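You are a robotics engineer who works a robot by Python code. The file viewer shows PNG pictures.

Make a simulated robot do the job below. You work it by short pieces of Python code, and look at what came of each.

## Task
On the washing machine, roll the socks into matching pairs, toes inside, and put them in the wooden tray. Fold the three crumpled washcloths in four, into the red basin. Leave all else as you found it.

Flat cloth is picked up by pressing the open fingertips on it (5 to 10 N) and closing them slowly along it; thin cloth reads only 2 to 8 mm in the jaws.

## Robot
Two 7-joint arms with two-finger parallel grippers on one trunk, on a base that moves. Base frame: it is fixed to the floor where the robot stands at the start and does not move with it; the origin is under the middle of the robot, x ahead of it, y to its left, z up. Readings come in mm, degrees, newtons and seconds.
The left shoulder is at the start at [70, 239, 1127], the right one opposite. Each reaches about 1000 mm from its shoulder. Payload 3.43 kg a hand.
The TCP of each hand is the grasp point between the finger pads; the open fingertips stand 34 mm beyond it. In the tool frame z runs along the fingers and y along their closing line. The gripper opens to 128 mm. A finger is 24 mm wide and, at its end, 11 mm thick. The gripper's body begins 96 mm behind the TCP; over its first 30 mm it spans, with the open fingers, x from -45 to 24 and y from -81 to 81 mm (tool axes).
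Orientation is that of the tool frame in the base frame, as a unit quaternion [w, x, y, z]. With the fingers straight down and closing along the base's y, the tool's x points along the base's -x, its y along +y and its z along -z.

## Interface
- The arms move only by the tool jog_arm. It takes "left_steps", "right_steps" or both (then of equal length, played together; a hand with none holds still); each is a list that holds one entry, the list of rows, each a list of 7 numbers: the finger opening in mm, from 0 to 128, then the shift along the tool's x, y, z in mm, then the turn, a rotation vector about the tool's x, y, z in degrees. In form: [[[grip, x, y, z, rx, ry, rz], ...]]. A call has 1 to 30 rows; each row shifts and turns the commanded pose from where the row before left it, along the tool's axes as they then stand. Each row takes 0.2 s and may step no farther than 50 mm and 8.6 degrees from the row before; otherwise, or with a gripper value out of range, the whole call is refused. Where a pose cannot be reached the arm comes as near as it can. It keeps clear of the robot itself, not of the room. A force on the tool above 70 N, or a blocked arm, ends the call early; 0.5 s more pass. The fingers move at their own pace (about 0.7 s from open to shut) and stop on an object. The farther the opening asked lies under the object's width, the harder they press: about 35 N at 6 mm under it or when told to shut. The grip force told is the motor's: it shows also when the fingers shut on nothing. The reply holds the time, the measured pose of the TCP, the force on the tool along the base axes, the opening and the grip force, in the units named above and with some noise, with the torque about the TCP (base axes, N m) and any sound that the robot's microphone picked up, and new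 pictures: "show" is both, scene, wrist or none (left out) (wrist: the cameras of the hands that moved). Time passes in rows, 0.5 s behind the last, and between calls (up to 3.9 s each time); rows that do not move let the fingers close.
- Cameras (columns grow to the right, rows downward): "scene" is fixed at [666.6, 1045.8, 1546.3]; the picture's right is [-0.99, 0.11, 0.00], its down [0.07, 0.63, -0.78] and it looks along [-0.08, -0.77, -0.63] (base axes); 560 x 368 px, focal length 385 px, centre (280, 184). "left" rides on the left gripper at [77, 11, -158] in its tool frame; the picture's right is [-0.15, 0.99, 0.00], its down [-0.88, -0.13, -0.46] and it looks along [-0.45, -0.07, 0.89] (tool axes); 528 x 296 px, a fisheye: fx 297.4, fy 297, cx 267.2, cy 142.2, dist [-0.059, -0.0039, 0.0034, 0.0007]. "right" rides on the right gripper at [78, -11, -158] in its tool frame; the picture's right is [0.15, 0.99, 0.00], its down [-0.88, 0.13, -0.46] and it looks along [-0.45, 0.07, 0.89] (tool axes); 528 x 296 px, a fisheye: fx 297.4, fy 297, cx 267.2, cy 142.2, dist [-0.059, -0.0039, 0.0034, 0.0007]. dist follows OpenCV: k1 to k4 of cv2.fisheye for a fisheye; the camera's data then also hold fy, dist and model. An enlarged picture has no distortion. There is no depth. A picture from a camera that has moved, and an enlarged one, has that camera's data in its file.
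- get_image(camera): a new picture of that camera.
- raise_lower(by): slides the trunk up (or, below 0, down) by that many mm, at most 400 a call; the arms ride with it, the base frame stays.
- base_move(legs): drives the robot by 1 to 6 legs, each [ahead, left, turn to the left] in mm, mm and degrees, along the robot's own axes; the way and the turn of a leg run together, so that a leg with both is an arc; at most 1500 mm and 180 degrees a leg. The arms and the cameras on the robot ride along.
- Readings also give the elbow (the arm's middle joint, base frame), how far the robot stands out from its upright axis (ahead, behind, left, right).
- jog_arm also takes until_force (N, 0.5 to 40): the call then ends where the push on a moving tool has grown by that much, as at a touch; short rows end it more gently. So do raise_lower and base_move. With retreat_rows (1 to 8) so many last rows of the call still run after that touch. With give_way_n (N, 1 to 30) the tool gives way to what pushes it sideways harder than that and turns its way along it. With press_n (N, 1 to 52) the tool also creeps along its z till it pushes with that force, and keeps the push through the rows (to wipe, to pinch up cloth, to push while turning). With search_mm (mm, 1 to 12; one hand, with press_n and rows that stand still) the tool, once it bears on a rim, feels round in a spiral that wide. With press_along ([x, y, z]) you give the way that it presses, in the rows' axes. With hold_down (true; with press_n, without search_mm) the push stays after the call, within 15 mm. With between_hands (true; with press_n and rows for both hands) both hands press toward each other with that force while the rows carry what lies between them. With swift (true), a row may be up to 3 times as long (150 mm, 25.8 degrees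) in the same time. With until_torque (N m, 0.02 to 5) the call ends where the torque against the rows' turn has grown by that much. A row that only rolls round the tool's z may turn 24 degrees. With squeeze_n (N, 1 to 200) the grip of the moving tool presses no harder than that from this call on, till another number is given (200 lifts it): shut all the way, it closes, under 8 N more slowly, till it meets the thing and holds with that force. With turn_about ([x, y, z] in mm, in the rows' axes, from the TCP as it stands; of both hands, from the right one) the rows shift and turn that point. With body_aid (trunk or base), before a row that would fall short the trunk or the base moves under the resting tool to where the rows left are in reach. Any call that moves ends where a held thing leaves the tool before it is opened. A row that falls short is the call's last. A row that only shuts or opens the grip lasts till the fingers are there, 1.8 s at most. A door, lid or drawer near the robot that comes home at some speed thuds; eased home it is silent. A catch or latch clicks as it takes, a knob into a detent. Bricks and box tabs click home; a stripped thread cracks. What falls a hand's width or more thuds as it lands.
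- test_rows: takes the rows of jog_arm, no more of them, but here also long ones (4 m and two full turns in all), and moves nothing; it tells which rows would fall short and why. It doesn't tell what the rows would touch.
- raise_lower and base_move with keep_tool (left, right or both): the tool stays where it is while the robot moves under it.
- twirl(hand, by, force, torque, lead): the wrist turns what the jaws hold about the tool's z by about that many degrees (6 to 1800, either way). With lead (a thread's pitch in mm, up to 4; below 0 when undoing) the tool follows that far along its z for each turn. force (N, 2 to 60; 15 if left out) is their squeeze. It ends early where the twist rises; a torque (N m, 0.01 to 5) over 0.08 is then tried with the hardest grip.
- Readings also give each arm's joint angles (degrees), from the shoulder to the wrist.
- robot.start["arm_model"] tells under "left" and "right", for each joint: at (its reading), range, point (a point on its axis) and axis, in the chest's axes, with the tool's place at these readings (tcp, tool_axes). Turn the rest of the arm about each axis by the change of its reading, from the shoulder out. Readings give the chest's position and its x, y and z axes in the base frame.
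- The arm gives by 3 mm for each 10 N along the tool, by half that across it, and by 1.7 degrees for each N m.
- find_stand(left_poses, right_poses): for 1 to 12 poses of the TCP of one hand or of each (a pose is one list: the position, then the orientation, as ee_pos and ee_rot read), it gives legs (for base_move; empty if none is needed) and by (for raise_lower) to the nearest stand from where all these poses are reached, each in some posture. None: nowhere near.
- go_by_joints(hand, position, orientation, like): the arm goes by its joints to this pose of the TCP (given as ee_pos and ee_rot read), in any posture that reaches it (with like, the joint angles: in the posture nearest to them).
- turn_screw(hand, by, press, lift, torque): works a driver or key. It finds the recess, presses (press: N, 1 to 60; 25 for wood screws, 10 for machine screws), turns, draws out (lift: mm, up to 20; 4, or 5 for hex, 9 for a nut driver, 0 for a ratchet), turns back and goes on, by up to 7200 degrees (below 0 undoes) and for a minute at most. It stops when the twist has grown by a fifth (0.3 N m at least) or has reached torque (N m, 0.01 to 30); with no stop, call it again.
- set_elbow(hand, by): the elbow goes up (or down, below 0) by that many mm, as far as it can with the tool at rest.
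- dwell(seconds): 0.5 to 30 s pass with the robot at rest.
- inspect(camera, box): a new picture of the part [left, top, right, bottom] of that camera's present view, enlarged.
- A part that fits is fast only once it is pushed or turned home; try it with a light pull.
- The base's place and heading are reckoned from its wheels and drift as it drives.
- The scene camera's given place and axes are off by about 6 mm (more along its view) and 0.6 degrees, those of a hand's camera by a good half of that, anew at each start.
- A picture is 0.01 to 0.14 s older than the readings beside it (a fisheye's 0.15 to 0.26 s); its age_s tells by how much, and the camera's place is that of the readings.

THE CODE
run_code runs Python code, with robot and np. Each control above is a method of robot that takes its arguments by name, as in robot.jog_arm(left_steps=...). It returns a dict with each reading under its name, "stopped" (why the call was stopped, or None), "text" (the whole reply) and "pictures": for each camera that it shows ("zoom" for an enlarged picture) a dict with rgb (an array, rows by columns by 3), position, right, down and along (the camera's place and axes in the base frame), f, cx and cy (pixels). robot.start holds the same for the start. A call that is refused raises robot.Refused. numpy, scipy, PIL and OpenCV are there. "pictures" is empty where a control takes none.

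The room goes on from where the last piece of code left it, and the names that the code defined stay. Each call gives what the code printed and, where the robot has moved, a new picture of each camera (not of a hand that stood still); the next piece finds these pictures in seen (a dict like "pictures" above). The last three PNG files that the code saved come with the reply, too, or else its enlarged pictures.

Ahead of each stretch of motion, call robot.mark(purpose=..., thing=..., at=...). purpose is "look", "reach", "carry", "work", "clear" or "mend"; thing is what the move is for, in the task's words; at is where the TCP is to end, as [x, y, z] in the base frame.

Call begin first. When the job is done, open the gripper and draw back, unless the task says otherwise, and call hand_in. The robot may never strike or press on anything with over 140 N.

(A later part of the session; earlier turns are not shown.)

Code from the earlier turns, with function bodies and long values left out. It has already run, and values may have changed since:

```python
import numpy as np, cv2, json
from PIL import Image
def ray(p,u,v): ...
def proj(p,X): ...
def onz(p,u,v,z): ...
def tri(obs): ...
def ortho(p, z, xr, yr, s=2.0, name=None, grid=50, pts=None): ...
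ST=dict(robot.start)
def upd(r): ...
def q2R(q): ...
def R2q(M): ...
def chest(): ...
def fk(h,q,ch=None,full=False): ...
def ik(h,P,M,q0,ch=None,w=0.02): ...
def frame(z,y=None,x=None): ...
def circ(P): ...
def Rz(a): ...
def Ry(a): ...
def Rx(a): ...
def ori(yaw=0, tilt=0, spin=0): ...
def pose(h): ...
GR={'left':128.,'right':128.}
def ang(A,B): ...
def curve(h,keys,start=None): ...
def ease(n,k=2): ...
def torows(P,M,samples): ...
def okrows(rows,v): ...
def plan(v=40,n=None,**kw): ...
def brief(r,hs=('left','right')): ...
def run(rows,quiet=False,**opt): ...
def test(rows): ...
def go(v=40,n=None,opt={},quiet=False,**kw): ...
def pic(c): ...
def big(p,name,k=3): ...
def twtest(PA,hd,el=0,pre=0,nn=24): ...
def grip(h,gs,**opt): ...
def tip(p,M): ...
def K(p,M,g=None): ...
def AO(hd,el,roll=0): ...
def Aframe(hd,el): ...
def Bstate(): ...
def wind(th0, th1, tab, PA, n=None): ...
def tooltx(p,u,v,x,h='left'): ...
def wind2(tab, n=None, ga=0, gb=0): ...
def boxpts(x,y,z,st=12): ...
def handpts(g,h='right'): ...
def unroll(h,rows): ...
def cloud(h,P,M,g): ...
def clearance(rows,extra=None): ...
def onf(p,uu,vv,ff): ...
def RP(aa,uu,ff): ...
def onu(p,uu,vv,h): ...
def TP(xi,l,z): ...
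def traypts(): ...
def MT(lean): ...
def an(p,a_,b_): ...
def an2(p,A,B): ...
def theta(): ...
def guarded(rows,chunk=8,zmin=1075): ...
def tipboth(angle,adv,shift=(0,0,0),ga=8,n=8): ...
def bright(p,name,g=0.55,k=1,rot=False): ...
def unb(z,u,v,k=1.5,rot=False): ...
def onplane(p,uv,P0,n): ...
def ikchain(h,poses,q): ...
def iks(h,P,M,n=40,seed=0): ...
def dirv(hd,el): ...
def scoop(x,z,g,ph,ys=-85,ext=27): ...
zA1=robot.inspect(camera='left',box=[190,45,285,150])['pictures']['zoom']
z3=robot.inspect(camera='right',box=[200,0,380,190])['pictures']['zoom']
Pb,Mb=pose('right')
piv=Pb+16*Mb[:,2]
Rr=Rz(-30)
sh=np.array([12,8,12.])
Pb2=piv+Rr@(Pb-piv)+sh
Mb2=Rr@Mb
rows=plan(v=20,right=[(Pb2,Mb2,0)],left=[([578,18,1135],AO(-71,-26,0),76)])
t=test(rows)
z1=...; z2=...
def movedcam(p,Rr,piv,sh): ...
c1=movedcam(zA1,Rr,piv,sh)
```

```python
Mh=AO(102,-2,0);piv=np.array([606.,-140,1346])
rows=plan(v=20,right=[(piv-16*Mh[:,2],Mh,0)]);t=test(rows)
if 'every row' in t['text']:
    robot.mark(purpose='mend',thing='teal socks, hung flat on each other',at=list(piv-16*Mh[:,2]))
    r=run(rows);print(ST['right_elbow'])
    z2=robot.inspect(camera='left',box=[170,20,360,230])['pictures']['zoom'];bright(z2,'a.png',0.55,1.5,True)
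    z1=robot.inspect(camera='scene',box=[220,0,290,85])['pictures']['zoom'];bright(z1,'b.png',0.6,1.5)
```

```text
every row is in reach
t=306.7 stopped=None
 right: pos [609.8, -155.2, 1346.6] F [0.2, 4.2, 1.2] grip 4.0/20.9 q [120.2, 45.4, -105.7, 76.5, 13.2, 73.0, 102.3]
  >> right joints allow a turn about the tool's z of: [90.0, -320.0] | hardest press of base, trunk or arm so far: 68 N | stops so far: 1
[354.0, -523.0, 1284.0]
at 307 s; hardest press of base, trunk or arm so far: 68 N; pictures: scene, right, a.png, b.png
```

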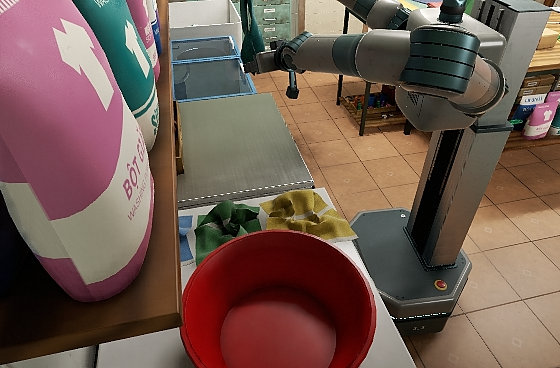

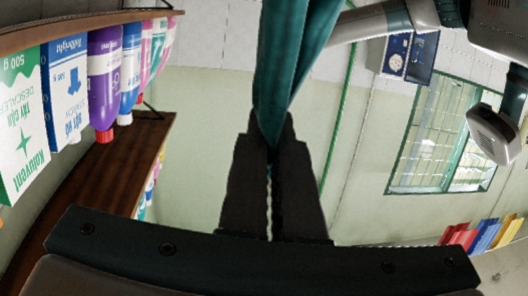

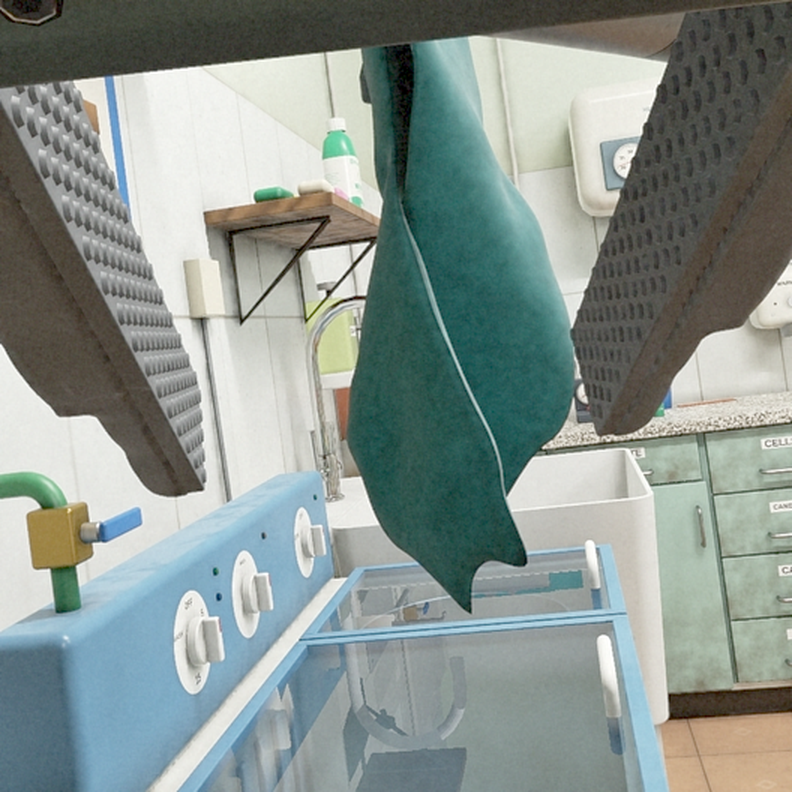

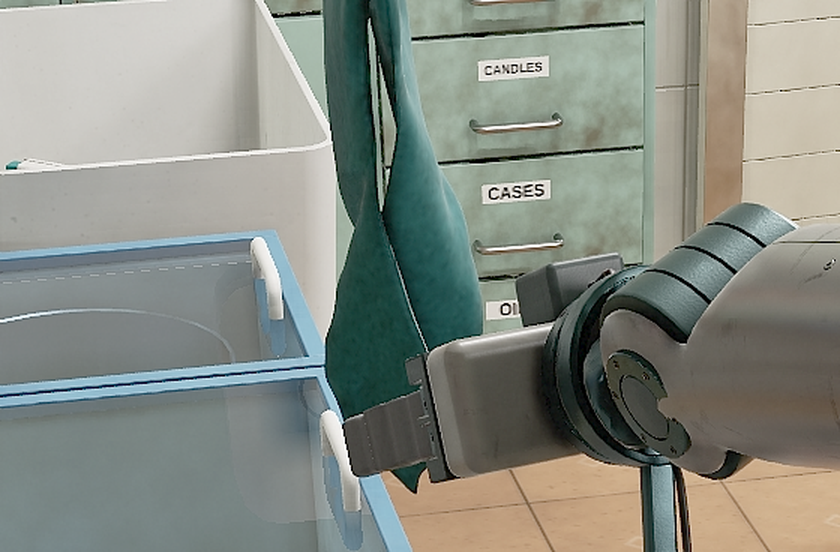

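```python
for yy in(-60,-75,-90,-105,-120,-135):
    print(yy,[onplane(z2,unb(z2,*uv,1.5,True),np.array([0,yy,0.]),np.array([0,1.,0])).round()[[0,2]] for uv in((470,612),(526,565),(505,495),(350,430),(572,380),(402,200))],onplane(z1,unb(z1,416,492),np.array([0,yy,0.]),np.array([0,1.,0])).round(),onplane(z1,unb(z1,383,212),np.array([0,yy,0.]),np.array([0,1.,0])).round())
```

```text
-60 [array([ 587., 1064.]), array([ 572., 1074.]), array([ 575., 1092.]), array([ 612., 1112.]), array([ 554., 1118.]), array([ 591., 1169.])] [ 624.  -60. 1068.] [ 632.  -60. 1195.]
-75 [array([ 591., 1059.]), array([ 574., 1071.]), array([ 577., 1089.]), array([ 617., 1111.]), array([ 556., 1117.]), array([ 594., 1171.])] [ 623.  -75. 1062.] [ 632.  -75. 1191.]
-90 [array([ 594., 1055.]), array([ 577., 1067.]), array([ 580., 1087.]), array([ 622., 1110.]), array([ 557., 1116.]), array([ 598., 1173.])] [ 622.  -90. 1055.] [ 631.  -90. 1186.]
-105 [array([ 598., 1051.]), array([ 579., 1063.]), array([ 583., 1084.]), array([ 627., 1108.]), array([ 559., 1115.]), array([ 601., 1175.])] [ 622. -105. 1049.] [ 631. -105. 1181.]
-120 [array([ 601., 1047.]), array([ 582., 1060.]), array([ 585., 1082.]), array([ 632., 1107.]), array([ 560., 1115.]), array([ 605., 1177.])] [ 621. -120. 1042.] [ 631. -120. 1176.]
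-135 [array([ 604., 1042.]), array([ 584., 1056.]), array([ 588., 1079.]), array([ 637., 1106.]), array([ 562., 1114.]), array([ 609., 1179.])] [ 621. -135. 1036.] [ 630. -135. 1172.]
at 307 s; hardest press of base, trunk or arm so far: 68 N; pictures: none, as the robot has not moved
```

```python
Mg=AO(-71,-27,0);PA0=tip([595,-100,1091],Mg)
rows=plan(v=22,left=[(PA0-40*Mg[:,2],Mg,80),(PA0,Mg,76)]);t=test(rows)
if 'every row' in t['text']:
    robot.mark(purpose='reach',thing='teal toes',at=list(PA0))
    zprev=z2
    r=run(rows);print(ST['left_elbow'])
    z2=robot.inspect(camera='left',box=[170,20,360,230])['pictures']['zoom'];bright(z2,'a.png',0.5,1.5,True)
    z1=robot.inspect(camera='scene',box=[230,25,285,85])['pictures']['zoom'];bright(z1,'b.png',0.6,1.5)
```

```text
every row is in reach
t=312.0 stopped=None
 left: pos [584.7, -72.8, 1106.2] F [0.6, -7.1, -1.0] grip 75.6/0.1 q [129.0, 26.3, -127.3, 116.7, -37.0, -1.7, 153.9]
  >> left joints allow a turn about the tool's z of: [360.0, -140.0] | hardest press of base, trunk or arm so far: 68 N | stops so far: 1
[390.0, 406.0, 1363.0]
at 312 s; hardest press of base, trunk or arm so far: 68 N; pictures: scene, left, a.png, b.png
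```

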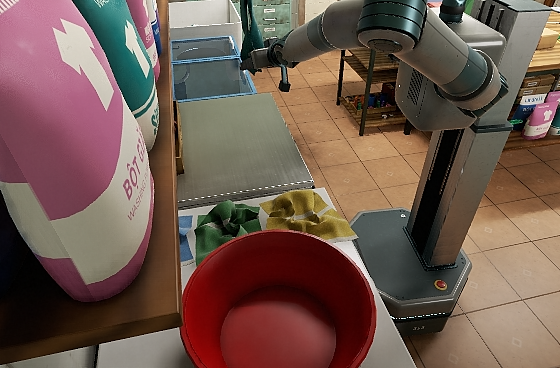

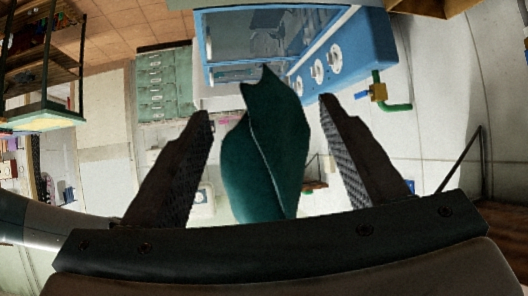

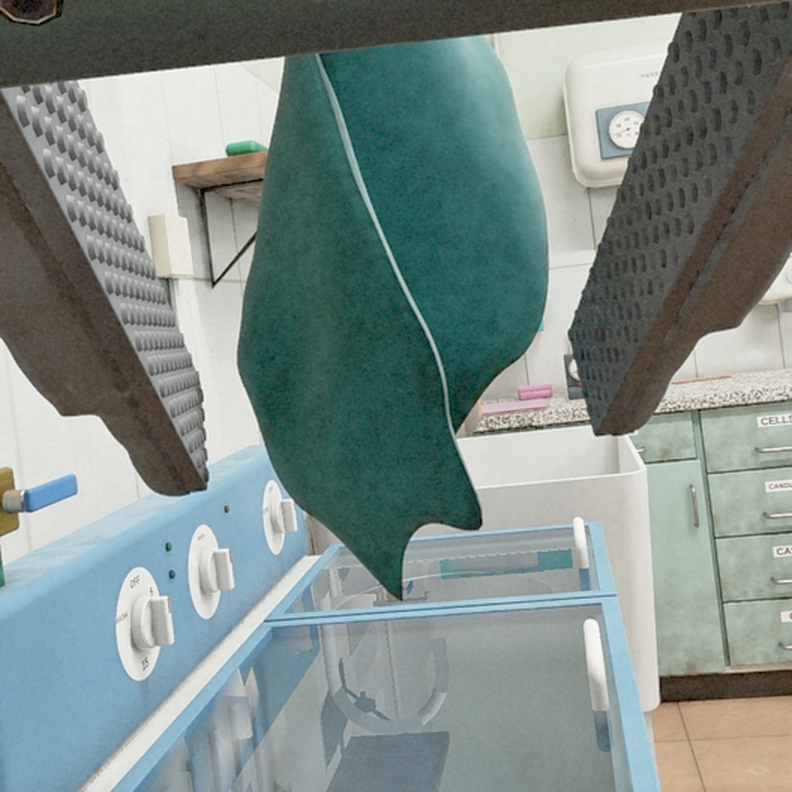

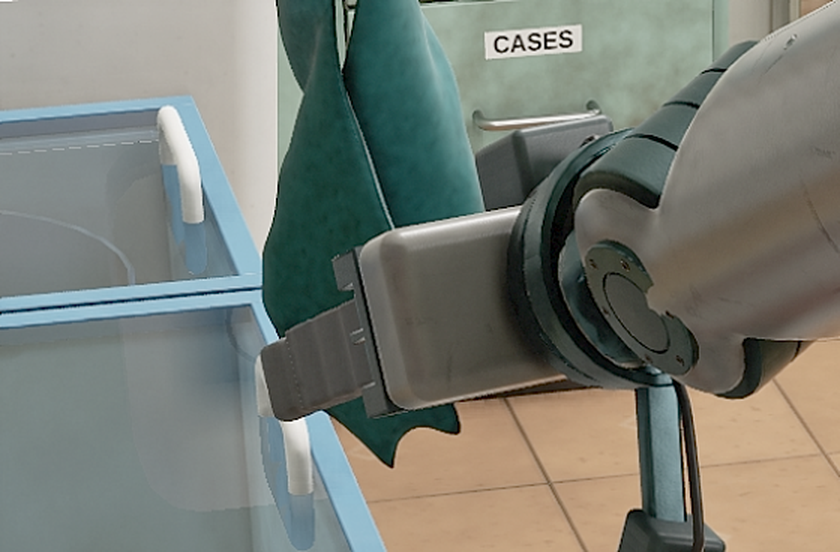

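```python
Pa,Ma=pose('left')
for nm,a_,b_ in (('far sole corner',(470,612),(402,600)),('far instep corner',(526,565),(481,527)),('far sole edge',(349,432),(238,358)),('near sole shoulder',(558,432),(526,352))):
    X,e=tri([(zprev,*unb(zprev,*a_,1.5,True)),(z2,*unb(z2,*b_,1.5,True))]);print(nm,X,e,(Ma.T@(X-Pa)).round())
for nm,a_,b_ in (('far sole corner',(393,467),(402,600)),('far instep corner',(458,433),(481,527))):
    print(nm,[(yy,onplane(z2,unb(z2,*b_,1.5,True),np.array([0,yy,0.]),np.array([0,1.,0])).round(),onplane(z1,unb(z1,*a_),np.array([0,yy,0.]),np.array([0,1.,0])).round()) for yy in(-70,-85,-100)])
```

```text
far sole corner [ 599.3 -112.3 1048.3] [0.4, 0.4] [32.  1. 64.]
far instep corner [ 580.  -111.  1062.4] [0.4, 0.4] [ 23. -17.  51.]
far sole edge [ 634.8 -124.5 1104.9] [1.3, 1.3] [-29.  31.  58.]
near sole shoulder [ 569.4 -141.8 1096.8] [0.5, 0.5] [-19. -37.  58.]
far sole corner [(-70, array([ 587.,  -70., 1060.]), array([ 623.,  -70., 1064.])), (-85, array([ 591.,  -85., 1056.]), array([ 622.,  -85., 1057.])), (-100, array([ 596., -100., 1051.]), array([ 621., -100., 1051.]))]
far instep corner [(-70, array([ 572.,  -70., 1072.]), array([ 601.,  -70., 1075.])), (-85, array([ 575.,  -85., 1068.]), array([ 600.,  -85., 1068.])), (-100, array([ 578., -100., 1065.]), array([ 599., -100., 1062.]))]
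at 312 s; hardest press of base, trunk or arm so far: 68 N; pictures: none, as the robot has not moved
```

```python
robot.mark(purpose='reach',thing='teal toes',at=list(Pa+13*Ma[:,2]))
r=run({'left':[[66,-0.5,-1,7,0,0,0],[44,-0.5,-1,6,0,0,0],[18,0,0,0.1,0,0,0],[0,0,0,0,0,0,0]]},squeeze_n=25);brief(r,['right'])
z2=robot.inspect(camera='left',box=[170,20,360,230])['pictures']['zoom'];bright(z2,'a.png',0.5,1.5,True)
z1=robot.inspect(camera='scene',box=[220,0,290,85])['pictures']['zoom'];bright(z1,'b.png',0.6,1.5)
print(pose('left'),pose('right'),Bstate(),theta())
```

```text
t=315.1 stopped=None
 left: pos [586.8, -85.0, 1101.2] F [0.9, -7.1, -1.3] grip 2.6/21.3 q [128.6, 24.3, -127.5, 115.8, -36.0, -2.8, 153.5]
  >> left joints allow a turn about the tool's z of: [360.0, -140.0] | hardest press of base, trunk or arm so far: 68 N | stops so far: 1
t=315.1 stopped=None
 right: pos [609.8, -155.8, 1346.6] F [0.0, 2.9, 0.5] grip 4.0/21.0 q [120.2, 45.5, -105.8, 76.5, 13.1, 72.9, 102.3]
  >> left joints allow a turn about the tool's z of: [360.0, -140.0] | hardest press of base, trunk or arm so far: 68 N | stops so far: 1
(array([ 586.8,  -85. , 1101.2]), array([[-0.15157871,  0.94580621,  0.28718375],
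       [ 0.43112683,  0.32470945, -0.84183931],
       [-0.88946813, -0.00379229, -0.45698147]])) (array([ 609.8, -155.8, 1346.6]), array([[ 0.0017931 , -0.97793445, -0.20890427],
       [-0.03601611, -0.20883222,  0.97728805],
       [-0.9993496 ,  0.00577154, -0.03559586]])) {'hd': np.float64(-71.2), 'el': np.float64(-27.2), 'lat': 60, 'd': 236, 'f': 3} 0.24428210161330255
at 315 s; hardest press of base, trunk or arm so far: 68 N; pictures: scene, left, a.png, b.png
```

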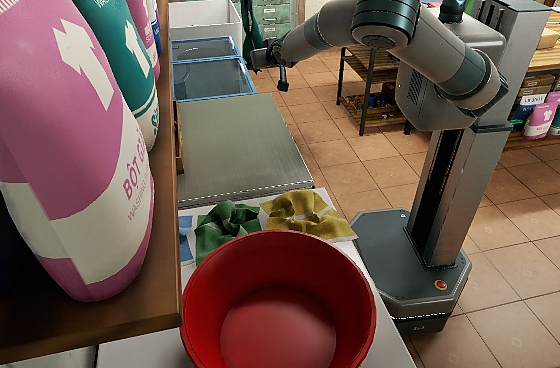

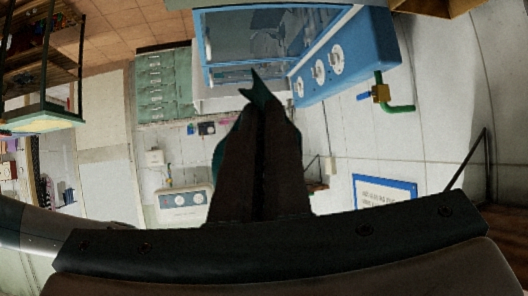

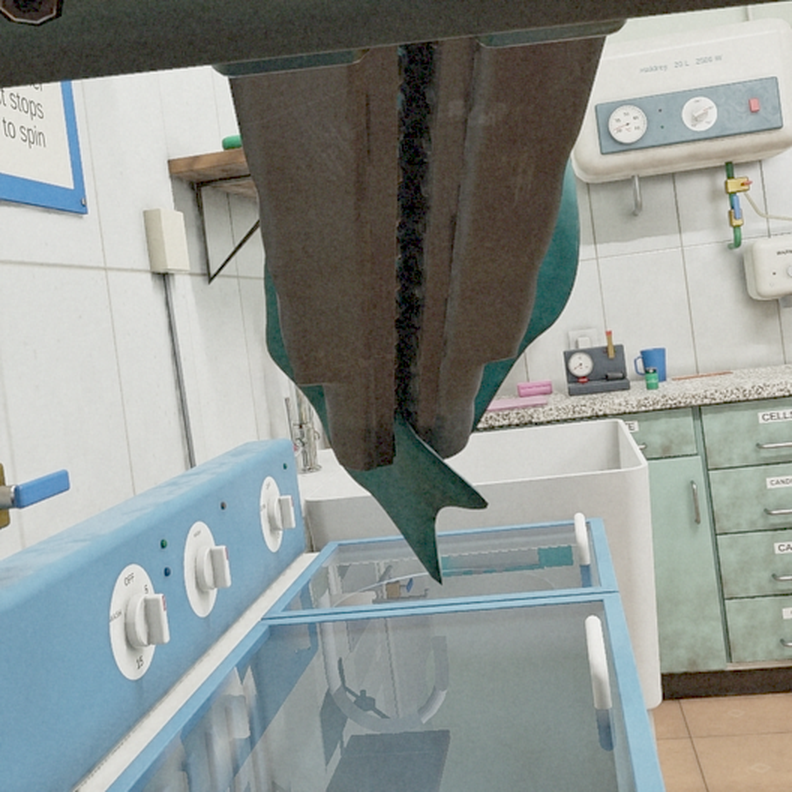

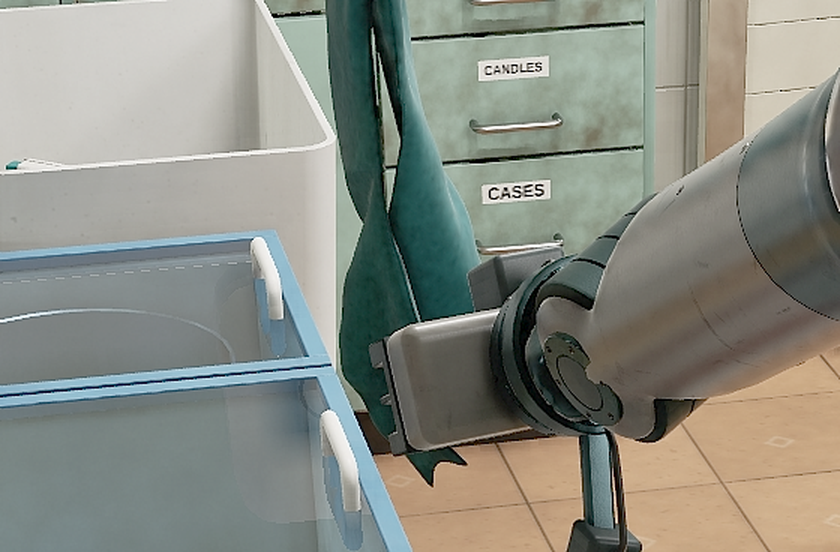

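```python
Pa,Ma=pose('left');Pb,Mb=pose('right')
robot.mark(purpose='mend',thing='teal socks, stroked flat together',at=[600,-100,1232])
r=run({'left':[[60,0,0,-2,0,0,0]]},quiet=True)
Ms=AO(-74,-12,0)
rows=plan(v=26,left=[(Pa-35*Ma[:,2]+[0,25,25],AO(-72,-22,0),76),K([588,-52,1215],Ms,78),K([598,-88,1232],Ms,76),K([610,-133,1226],Ms,72)],right=[(Pb+[-6,35,10],Mb,0),(Pb+[-6,35,10.01],Mb,0)])
n=len(rows['left']);rr=plan(v=12,right=[(Pb+[-6,35,10],Mb,0)])['right'];rows['right']=rr+[[0,0,0,0,0,0,0]]*(n-len(rr))
print(n,clearance(rows));t=test(rows)
if 'every row' in t['text']:
    r=run(rows);print(ST['left_elbow'])
    z2=robot.inspect(camera='left',box=[170,0,370,230])['pictures']['zoom'];bright(z2,'a.png',0.5,1.5,True)
    z1=robot.inspect(camera='scene',box=[220,0,290,85])['pictures']['zoom'];bright(z1,'b.png',0.6,1.5)
    bright(pic('right'),'c.png',0.6,2,True)
```

```text
11 [(177, None, 1077), (181, None, 1082), (185, None, 1093), (179, None, 1106), (165, None, 1126), (137, None, 1145), (118, None, 1158), (102, None, 1169), (96, None, 1169), (90, None, 1166), (84, None, 1163)]
every row is in reach
t=319.1 stopped=None
 left: pos [600.5, -100.0, 1232.9] F [0.8, -8.6, -0.7] grip 71.9/0.1 q [122.1, 30.8, -108.5, 109.6, -30.9, 3.0, 146.0]
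 right: pos [603.5, -120.9, 1357.2] F [1.0, 3.6, 1.0] grip 4.0/21.3 q [120.9, 43.5, -104.7, 79.0, 13.5, 68.5, 103.0]
  >> left joints allow a turn about the tool's z of: [360.0, -130.0] | right joints allow a turn about the tool's z of: [90.0, -320.0] | hardest press of base, trunk or arm so far: 68 N | stops so far: 1
[401.0, 432.0, 1325.1]
at 320 s; hardest press of base, trunk or arm so far: 68 N; pictures: scene, right, left, a.png, b.png, c.png
```

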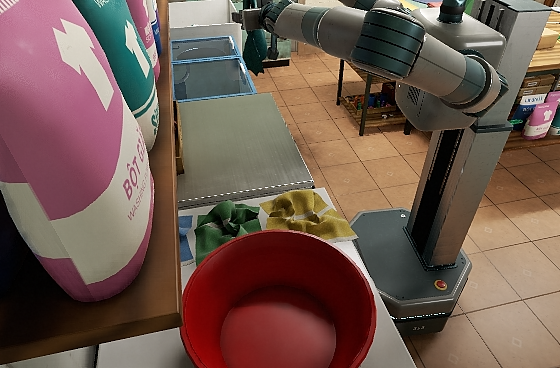

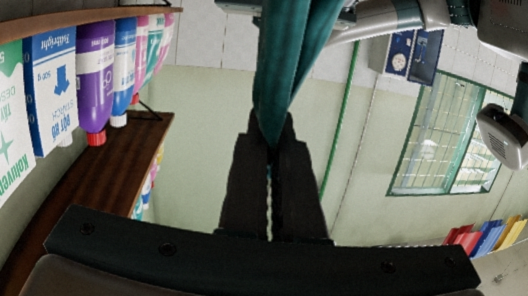

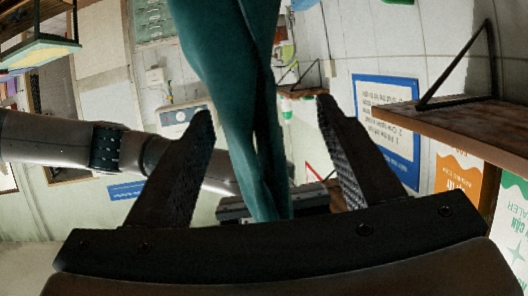

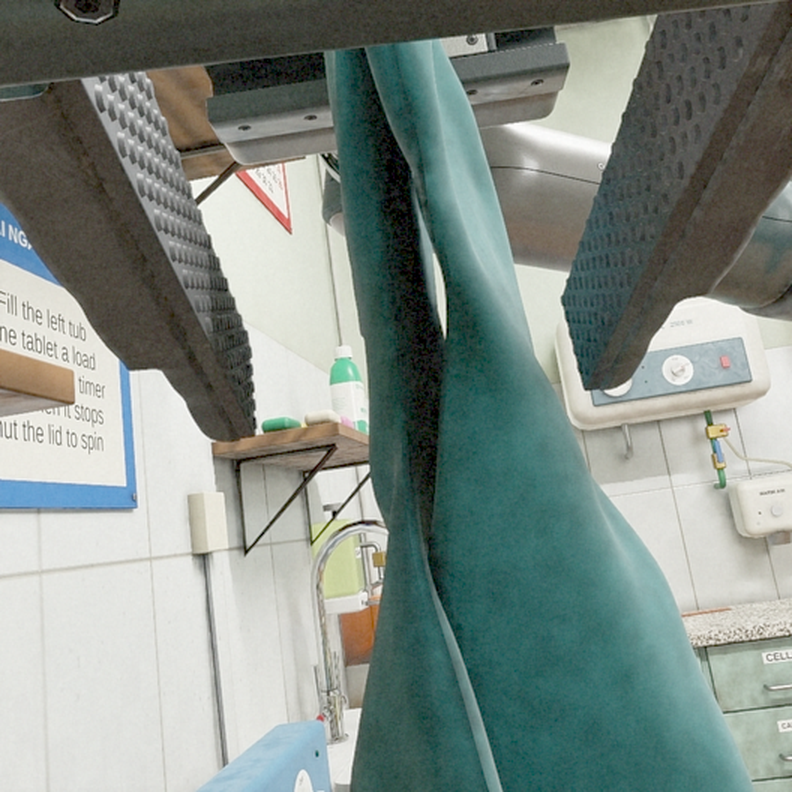

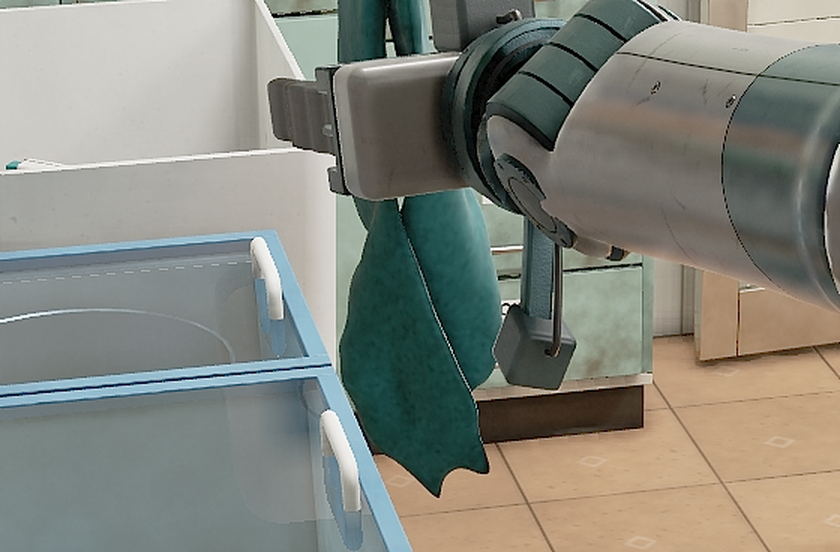

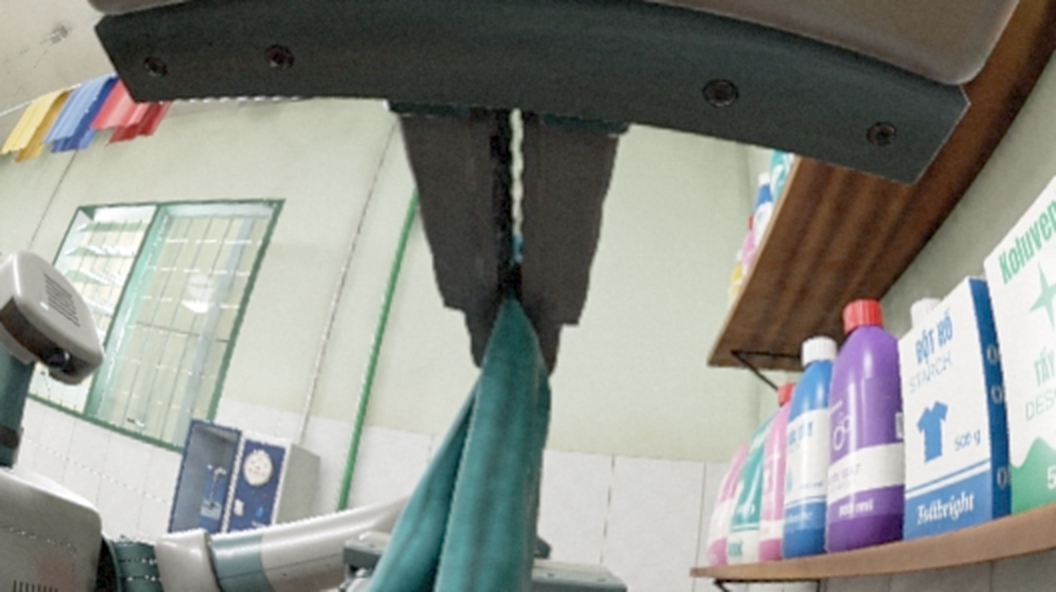

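```python
Pa,Ma=pose('left')
robot.mark(purpose='mend',thing='teal socks, stroked flat together',at=[596,-88,1125])
r=run({'left':[[40,0,-1,5,0,0,0],[12,0,-1,4,0,0,0],[12,0,0,0,0,0,0]]},quiet=True);GR['left']=12
rows=plan(v=14,left=[K([610,-138,1180],AO(-74,-14,0),12),K([605,-124,1118],AO(-73,-18,0),12)]);t=test(rows)
r=run(rows);brief(r,['right'])
z2=robot.inspect(camera='left',box=[170,0,370,230])['pictures']['zoom'];bright(z2,'a.png',0.5,1.5,True)
z1=robot.inspect(camera='scene',box=[220,0,290,85])['pictures']['zoom'];bright(z1,'b.png',0.6,1.5)
```

```text
every row is in reach
t=323.6 stopped=None
 left: pos [595.3, -92.2, 1127.4] F [1.1, -8.3, -0.3] grip 11.9/0.1 q [120.1, 29.2, -117.8, 114.6, -29.9, -3.4, 140.5]
  >> left joints allow a turn about the tool's z of: [360.0, -150.0] | hardest press of base, trunk or arm so far: 68 N | stops so far: 1
t=323.6 stopped=None
 right: pos [603.3, -120.8, 1357.1] F [0.1, 3.6, -0.5] grip 4.0/20.8 q [120.9, 43.5, -104.7, 79.0, 13.5, 68.4, 103.0]
  >> left joints allow a turn about the tool's z of: [360.0, -150.0] | hardest press of base, trunk or arm so far: 68 N | stops so far: 1
at 324 s; hardest press of base, trunk or arm so far: 68 N; pictures: scene, left, a.png, b.png
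```

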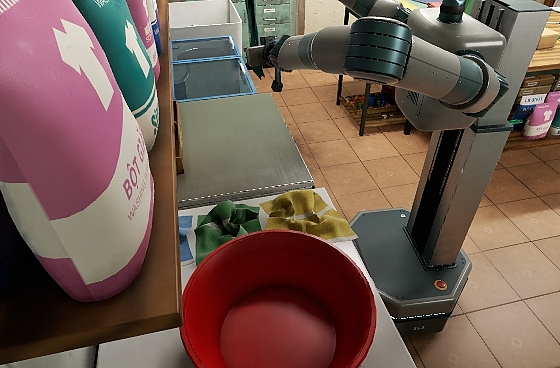

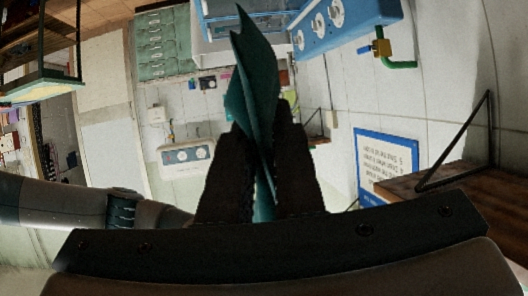

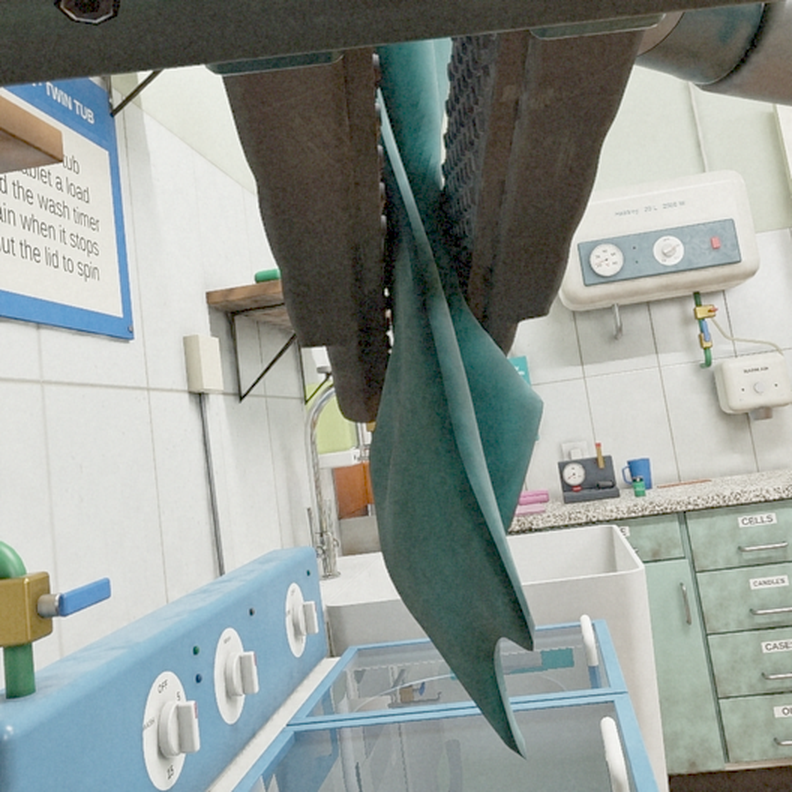

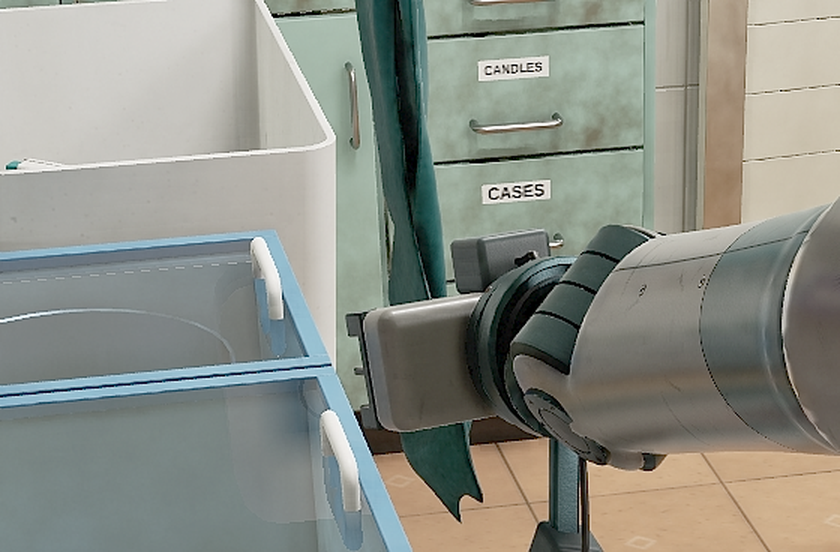

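```python
robot.mark(purpose='reach',thing='teal toes',at=[586,-60,1114])
zprev=z2
rows=plan(v=9,left=[K([595,-89,1099],AO(-73,-26,0),12)]);t=test(rows)
r=run(rows)
z2=robot.inspect(camera='left',box=[170,0,370,230])['pictures']['zoom'];bright(z2,'a.png',0.5,1.5,True)
z1=robot.inspect(camera='scene',box=[220,0,290,85])['pictures']['zoom'];bright(z1,'b.png',0.6,1.5)
Pa,Ma=pose('left')
def marks(z,name,pts,g=0.5,k=1.5,rot=True):
    bright(z,name,g,k,rot);im=np.array(Image.open(name));h,w=z['rgb'].shape[:2]
    for lab,X in pts:
        u_,v_=proj(z,X)
        if rot: u_,v_=w-u_,h-v_
        c=(int(u_*k),int(v_*k));cv2.circle(im,c,3,(255,0,0),-1);cv2.putText(im,lab,(c[0]+5,c[1]),0,0.45,(255,255,0),1)
    Image.fromarray(im).save(name)
marks(z2,'a.png',[(str(zz),Pa+Ma@np.array([12,-12,zz])) for zz in(-60,-40,-20,0,20,34)])
```

```text
every row is in reach
t=325.7 stopped=None
 left: pos [585.6, -60.1, 1115.2] F [0.8, -8.0, -1.0] grip 11.9/0.0 q [126.7, 30.0, -123.8, 115.9, -27.7, 2.7, 141.0]
  >> left joints allow a turn about the tool's z of: [360.0, -130.0] | hardest press of base, trunk or arm so far: 68 N | stops so far: 1
at 326 s; hardest press of base, trunk or arm so far: 68 N; pictures: scene, left, b.png, a.png
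```

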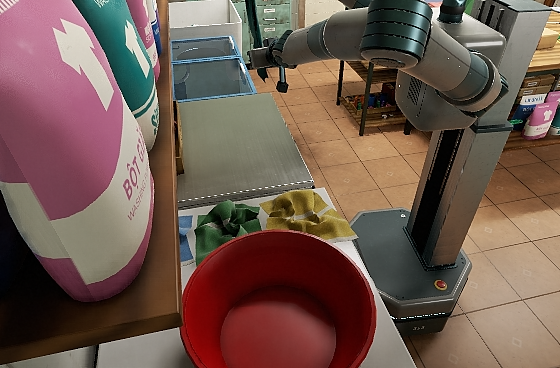

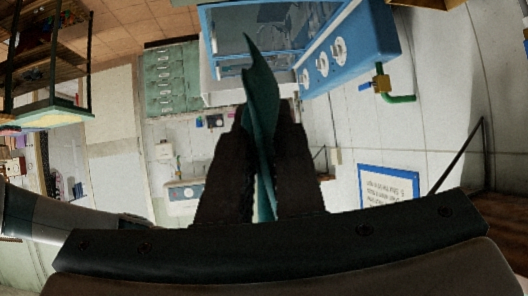

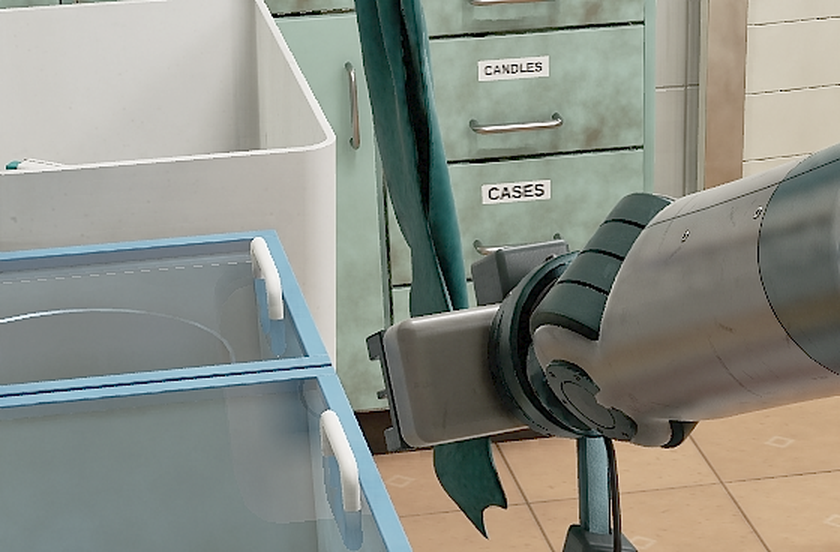

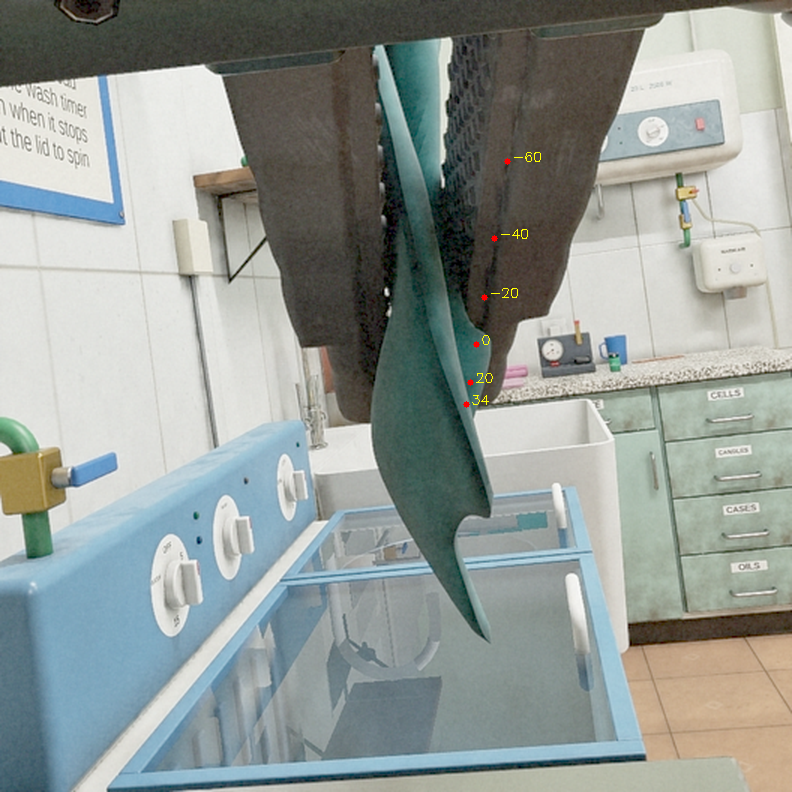

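```python
Pb,Mb=pose('right');piv=Pb+16*Mb[:,2];Mh=AO(102,-14,0)
Pa,Ma=pose('left')
robot.mark(purpose='reach',thing='teal toes',at=list(Pa+[0,0,-6]))
rows=plan(v=10,left=[(Pa+[0,0,-6],Ma,26)],right=[(piv+[3,-16,0]-16*Mh[:,2],Mh,0)])
for x in rows['left']: x[0]=26
t=test(rows)
r=run(rows)
z2=robot.inspect(camera='left',box=[170,0,370,230])['pictures']['zoom']
z1=robot.inspect(camera='scene',box=[220,0,290,85])['pictures']['zoom'];bright(z1,'b.png',0.6,1.5)
Pa,Ma=pose('left');marks(z2,'a.png',[(str(zz),Pa+Ma@np.array([12,-18,zz])) for zz in(-60,-40,-20,0,20,34)])
```

```text
every row is in reach
t=328.1 stopped=None
 left: pos [586.3, -60.4, 1109.2] F [0.9, -7.3, -0.7] grip 26.1/0.0 q [126.1, 29.9, -124.0, 115.9, -27.7, 2.2, 140.6]
 right: pos [606.8, -135.9, 1360.5] F [0.0, 3.6, 0.3] grip 4.0/20.9 q [126.2, 40.6, -108.4, 72.0, 5.5, 76.9, 108.2]
  >> left joints allow a turn about the tool's z of: [360.0, -140.0] | right joints allow a turn about the tool's z of: [80.0, -320.0] | hardest press of base, trunk or arm so far: 68 N | stops so far: 1
at 328 s; hardest press of base, trunk or arm so far: 68 N; pictures: scene, right, left, b.png, a.png
```

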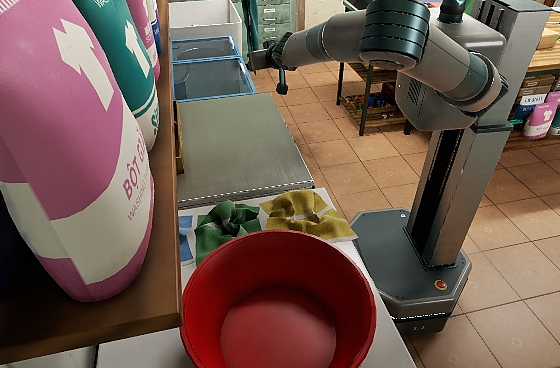

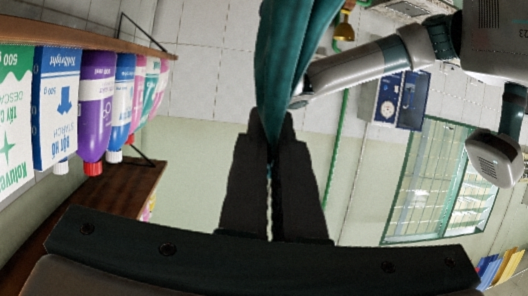

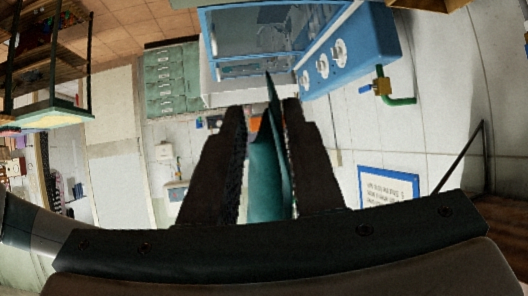

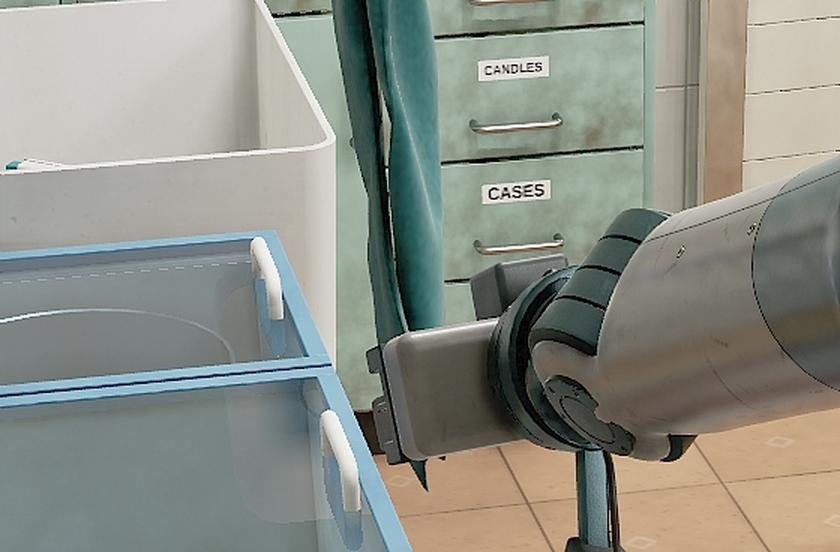

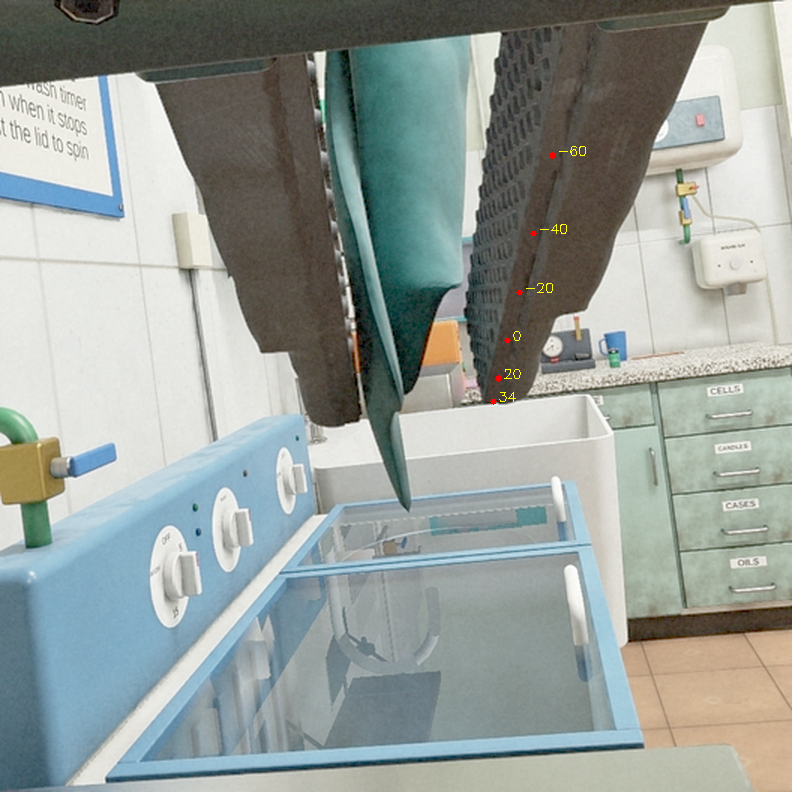

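```python
def scenefix(z):
    q=dict(z);q['position']=np.array(z['position'])+np.array([-22.5,0,1.5]);return q
X,e=tri([(z2,*unb(z2,409,512,1.5,True)),(scenefix(z1),*unb(z1,427,491))]);print(X,e,(Ma.T@(X-Pa)).round())
X,e=tri([(z2,*unb(z2,398,412,1.5,True)),(scenefix(z1),*unb(z1,444,460))]);print(X,e,(Ma.T@(X-Pa)).round())
Pb,Mb=pose('right');piv=Pb+16*Mb[:,2]
for zz in(0,15,30,45,60):
    o=[]
    for uv in((409,512),(398,412),(407,395),(460,285)):
        X=onplane(z2,unb(z2,*uv,1.5,True),Pa+zz*Ma[:,2],Ma[:,2]);o.append((Ma.T@(X-Pa)).round()[:2])
    X=onplane(z2,unb(z2,409,512,1.5,True),Pa+zz*Ma[:,2],Ma[:,2])
    print(zz,o,X.round(),round(np.linalg.norm(X-piv)),(proj(scenefix(z1),X)*1.5).round())
```

```text
[ 595.3  -74.8 1063.7] [0.0, 0.0] [34.  4. 35.]
[ 588.2  -50.6 1088.3] [0.3, 0.3] [23.  5.  1.]
0 [array([42.,  6.]), array([23.,  5.]), array([20.,  3.]), array([ -1., -11.])] [ 586.  -41. 1072.] 296 [450. 503.]
15 [array([38.,  5.]), array([18.,  4.]), array([15.,  2.]), array([ -9., -13.])] [ 590.  -56. 1068.] 296 [440. 498.]
30 [array([35.,  5.]), array([13.,  4.]), array([9., 1.]), array([-16., -15.])] [ 594.  -70. 1065.] 296 [430. 493.]
45 [array([31.,  4.]), array([8., 3.]), array([4., 0.]), array([-24., -17.])] [ 598.  -85. 1061.] 298 [420. 487.]
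60 [array([28.,  4.]), array([2., 3.]), array([-2., -0.]), array([-31., -19.])] [ 602.  -99. 1058.] 300 [411. 482.]
at 328 s; hardest press of base, trunk or arm so far: 68 N; pictures: none, as the robot has not moved
```

```python
r=run({'left':[[13,-4,1,3,0,0,0],[0,0,0,0,0,0,0]]},squeeze_n=25);brief(r,['right'])
z2=robot.inspect(camera='left',box=[170,0,370,230])['pictures']['zoom'];bright(z2,'a.png',0.5,1.5,True)
z1=robot.inspect(camera='scene',box=[220,0,290,85])['pictures']['zoom'];bright(z1,'b.png',0.6,1.5)
print(Bstate(),theta())
```

```text
t=333.5 stopped=None
 left: pos [588.1, -64.6, 1110.6] F [0.5, -7.7, -1.1] grip 4.3/23.4 q [125.7, 29.5, -123.5, 115.4, -27.4, 2.3, 140.7]
  >> left joints allow a turn about the tool's z of: [360.0, -140.0] | hardest press of base, trunk or arm so far: 68 N | stops so far: 1
t=333.5 stopped=None
 right: pos [606.4, -135.2, 1360.5] F [0.4, 3.7, -0.2] grip 4.0/21.4 q [126.3, 40.6, -108.4, 72.1, 5.5, 76.7, 108.2]
  >> left joints allow a turn about the tool's z of: [360.0, -140.0] | hardest press of base, trunk or arm so far: 68 N | stops so far: 1
{'hd': np.float64(-73.1), 'el': np.float64(-25.9), 'lat': 55, 'd': 235, 'f': 0} 0.3084728311311631
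at 334 s; hardest press of base, trunk or arm so far: 68 N; pictures: scene, left, a.png, b.png
```

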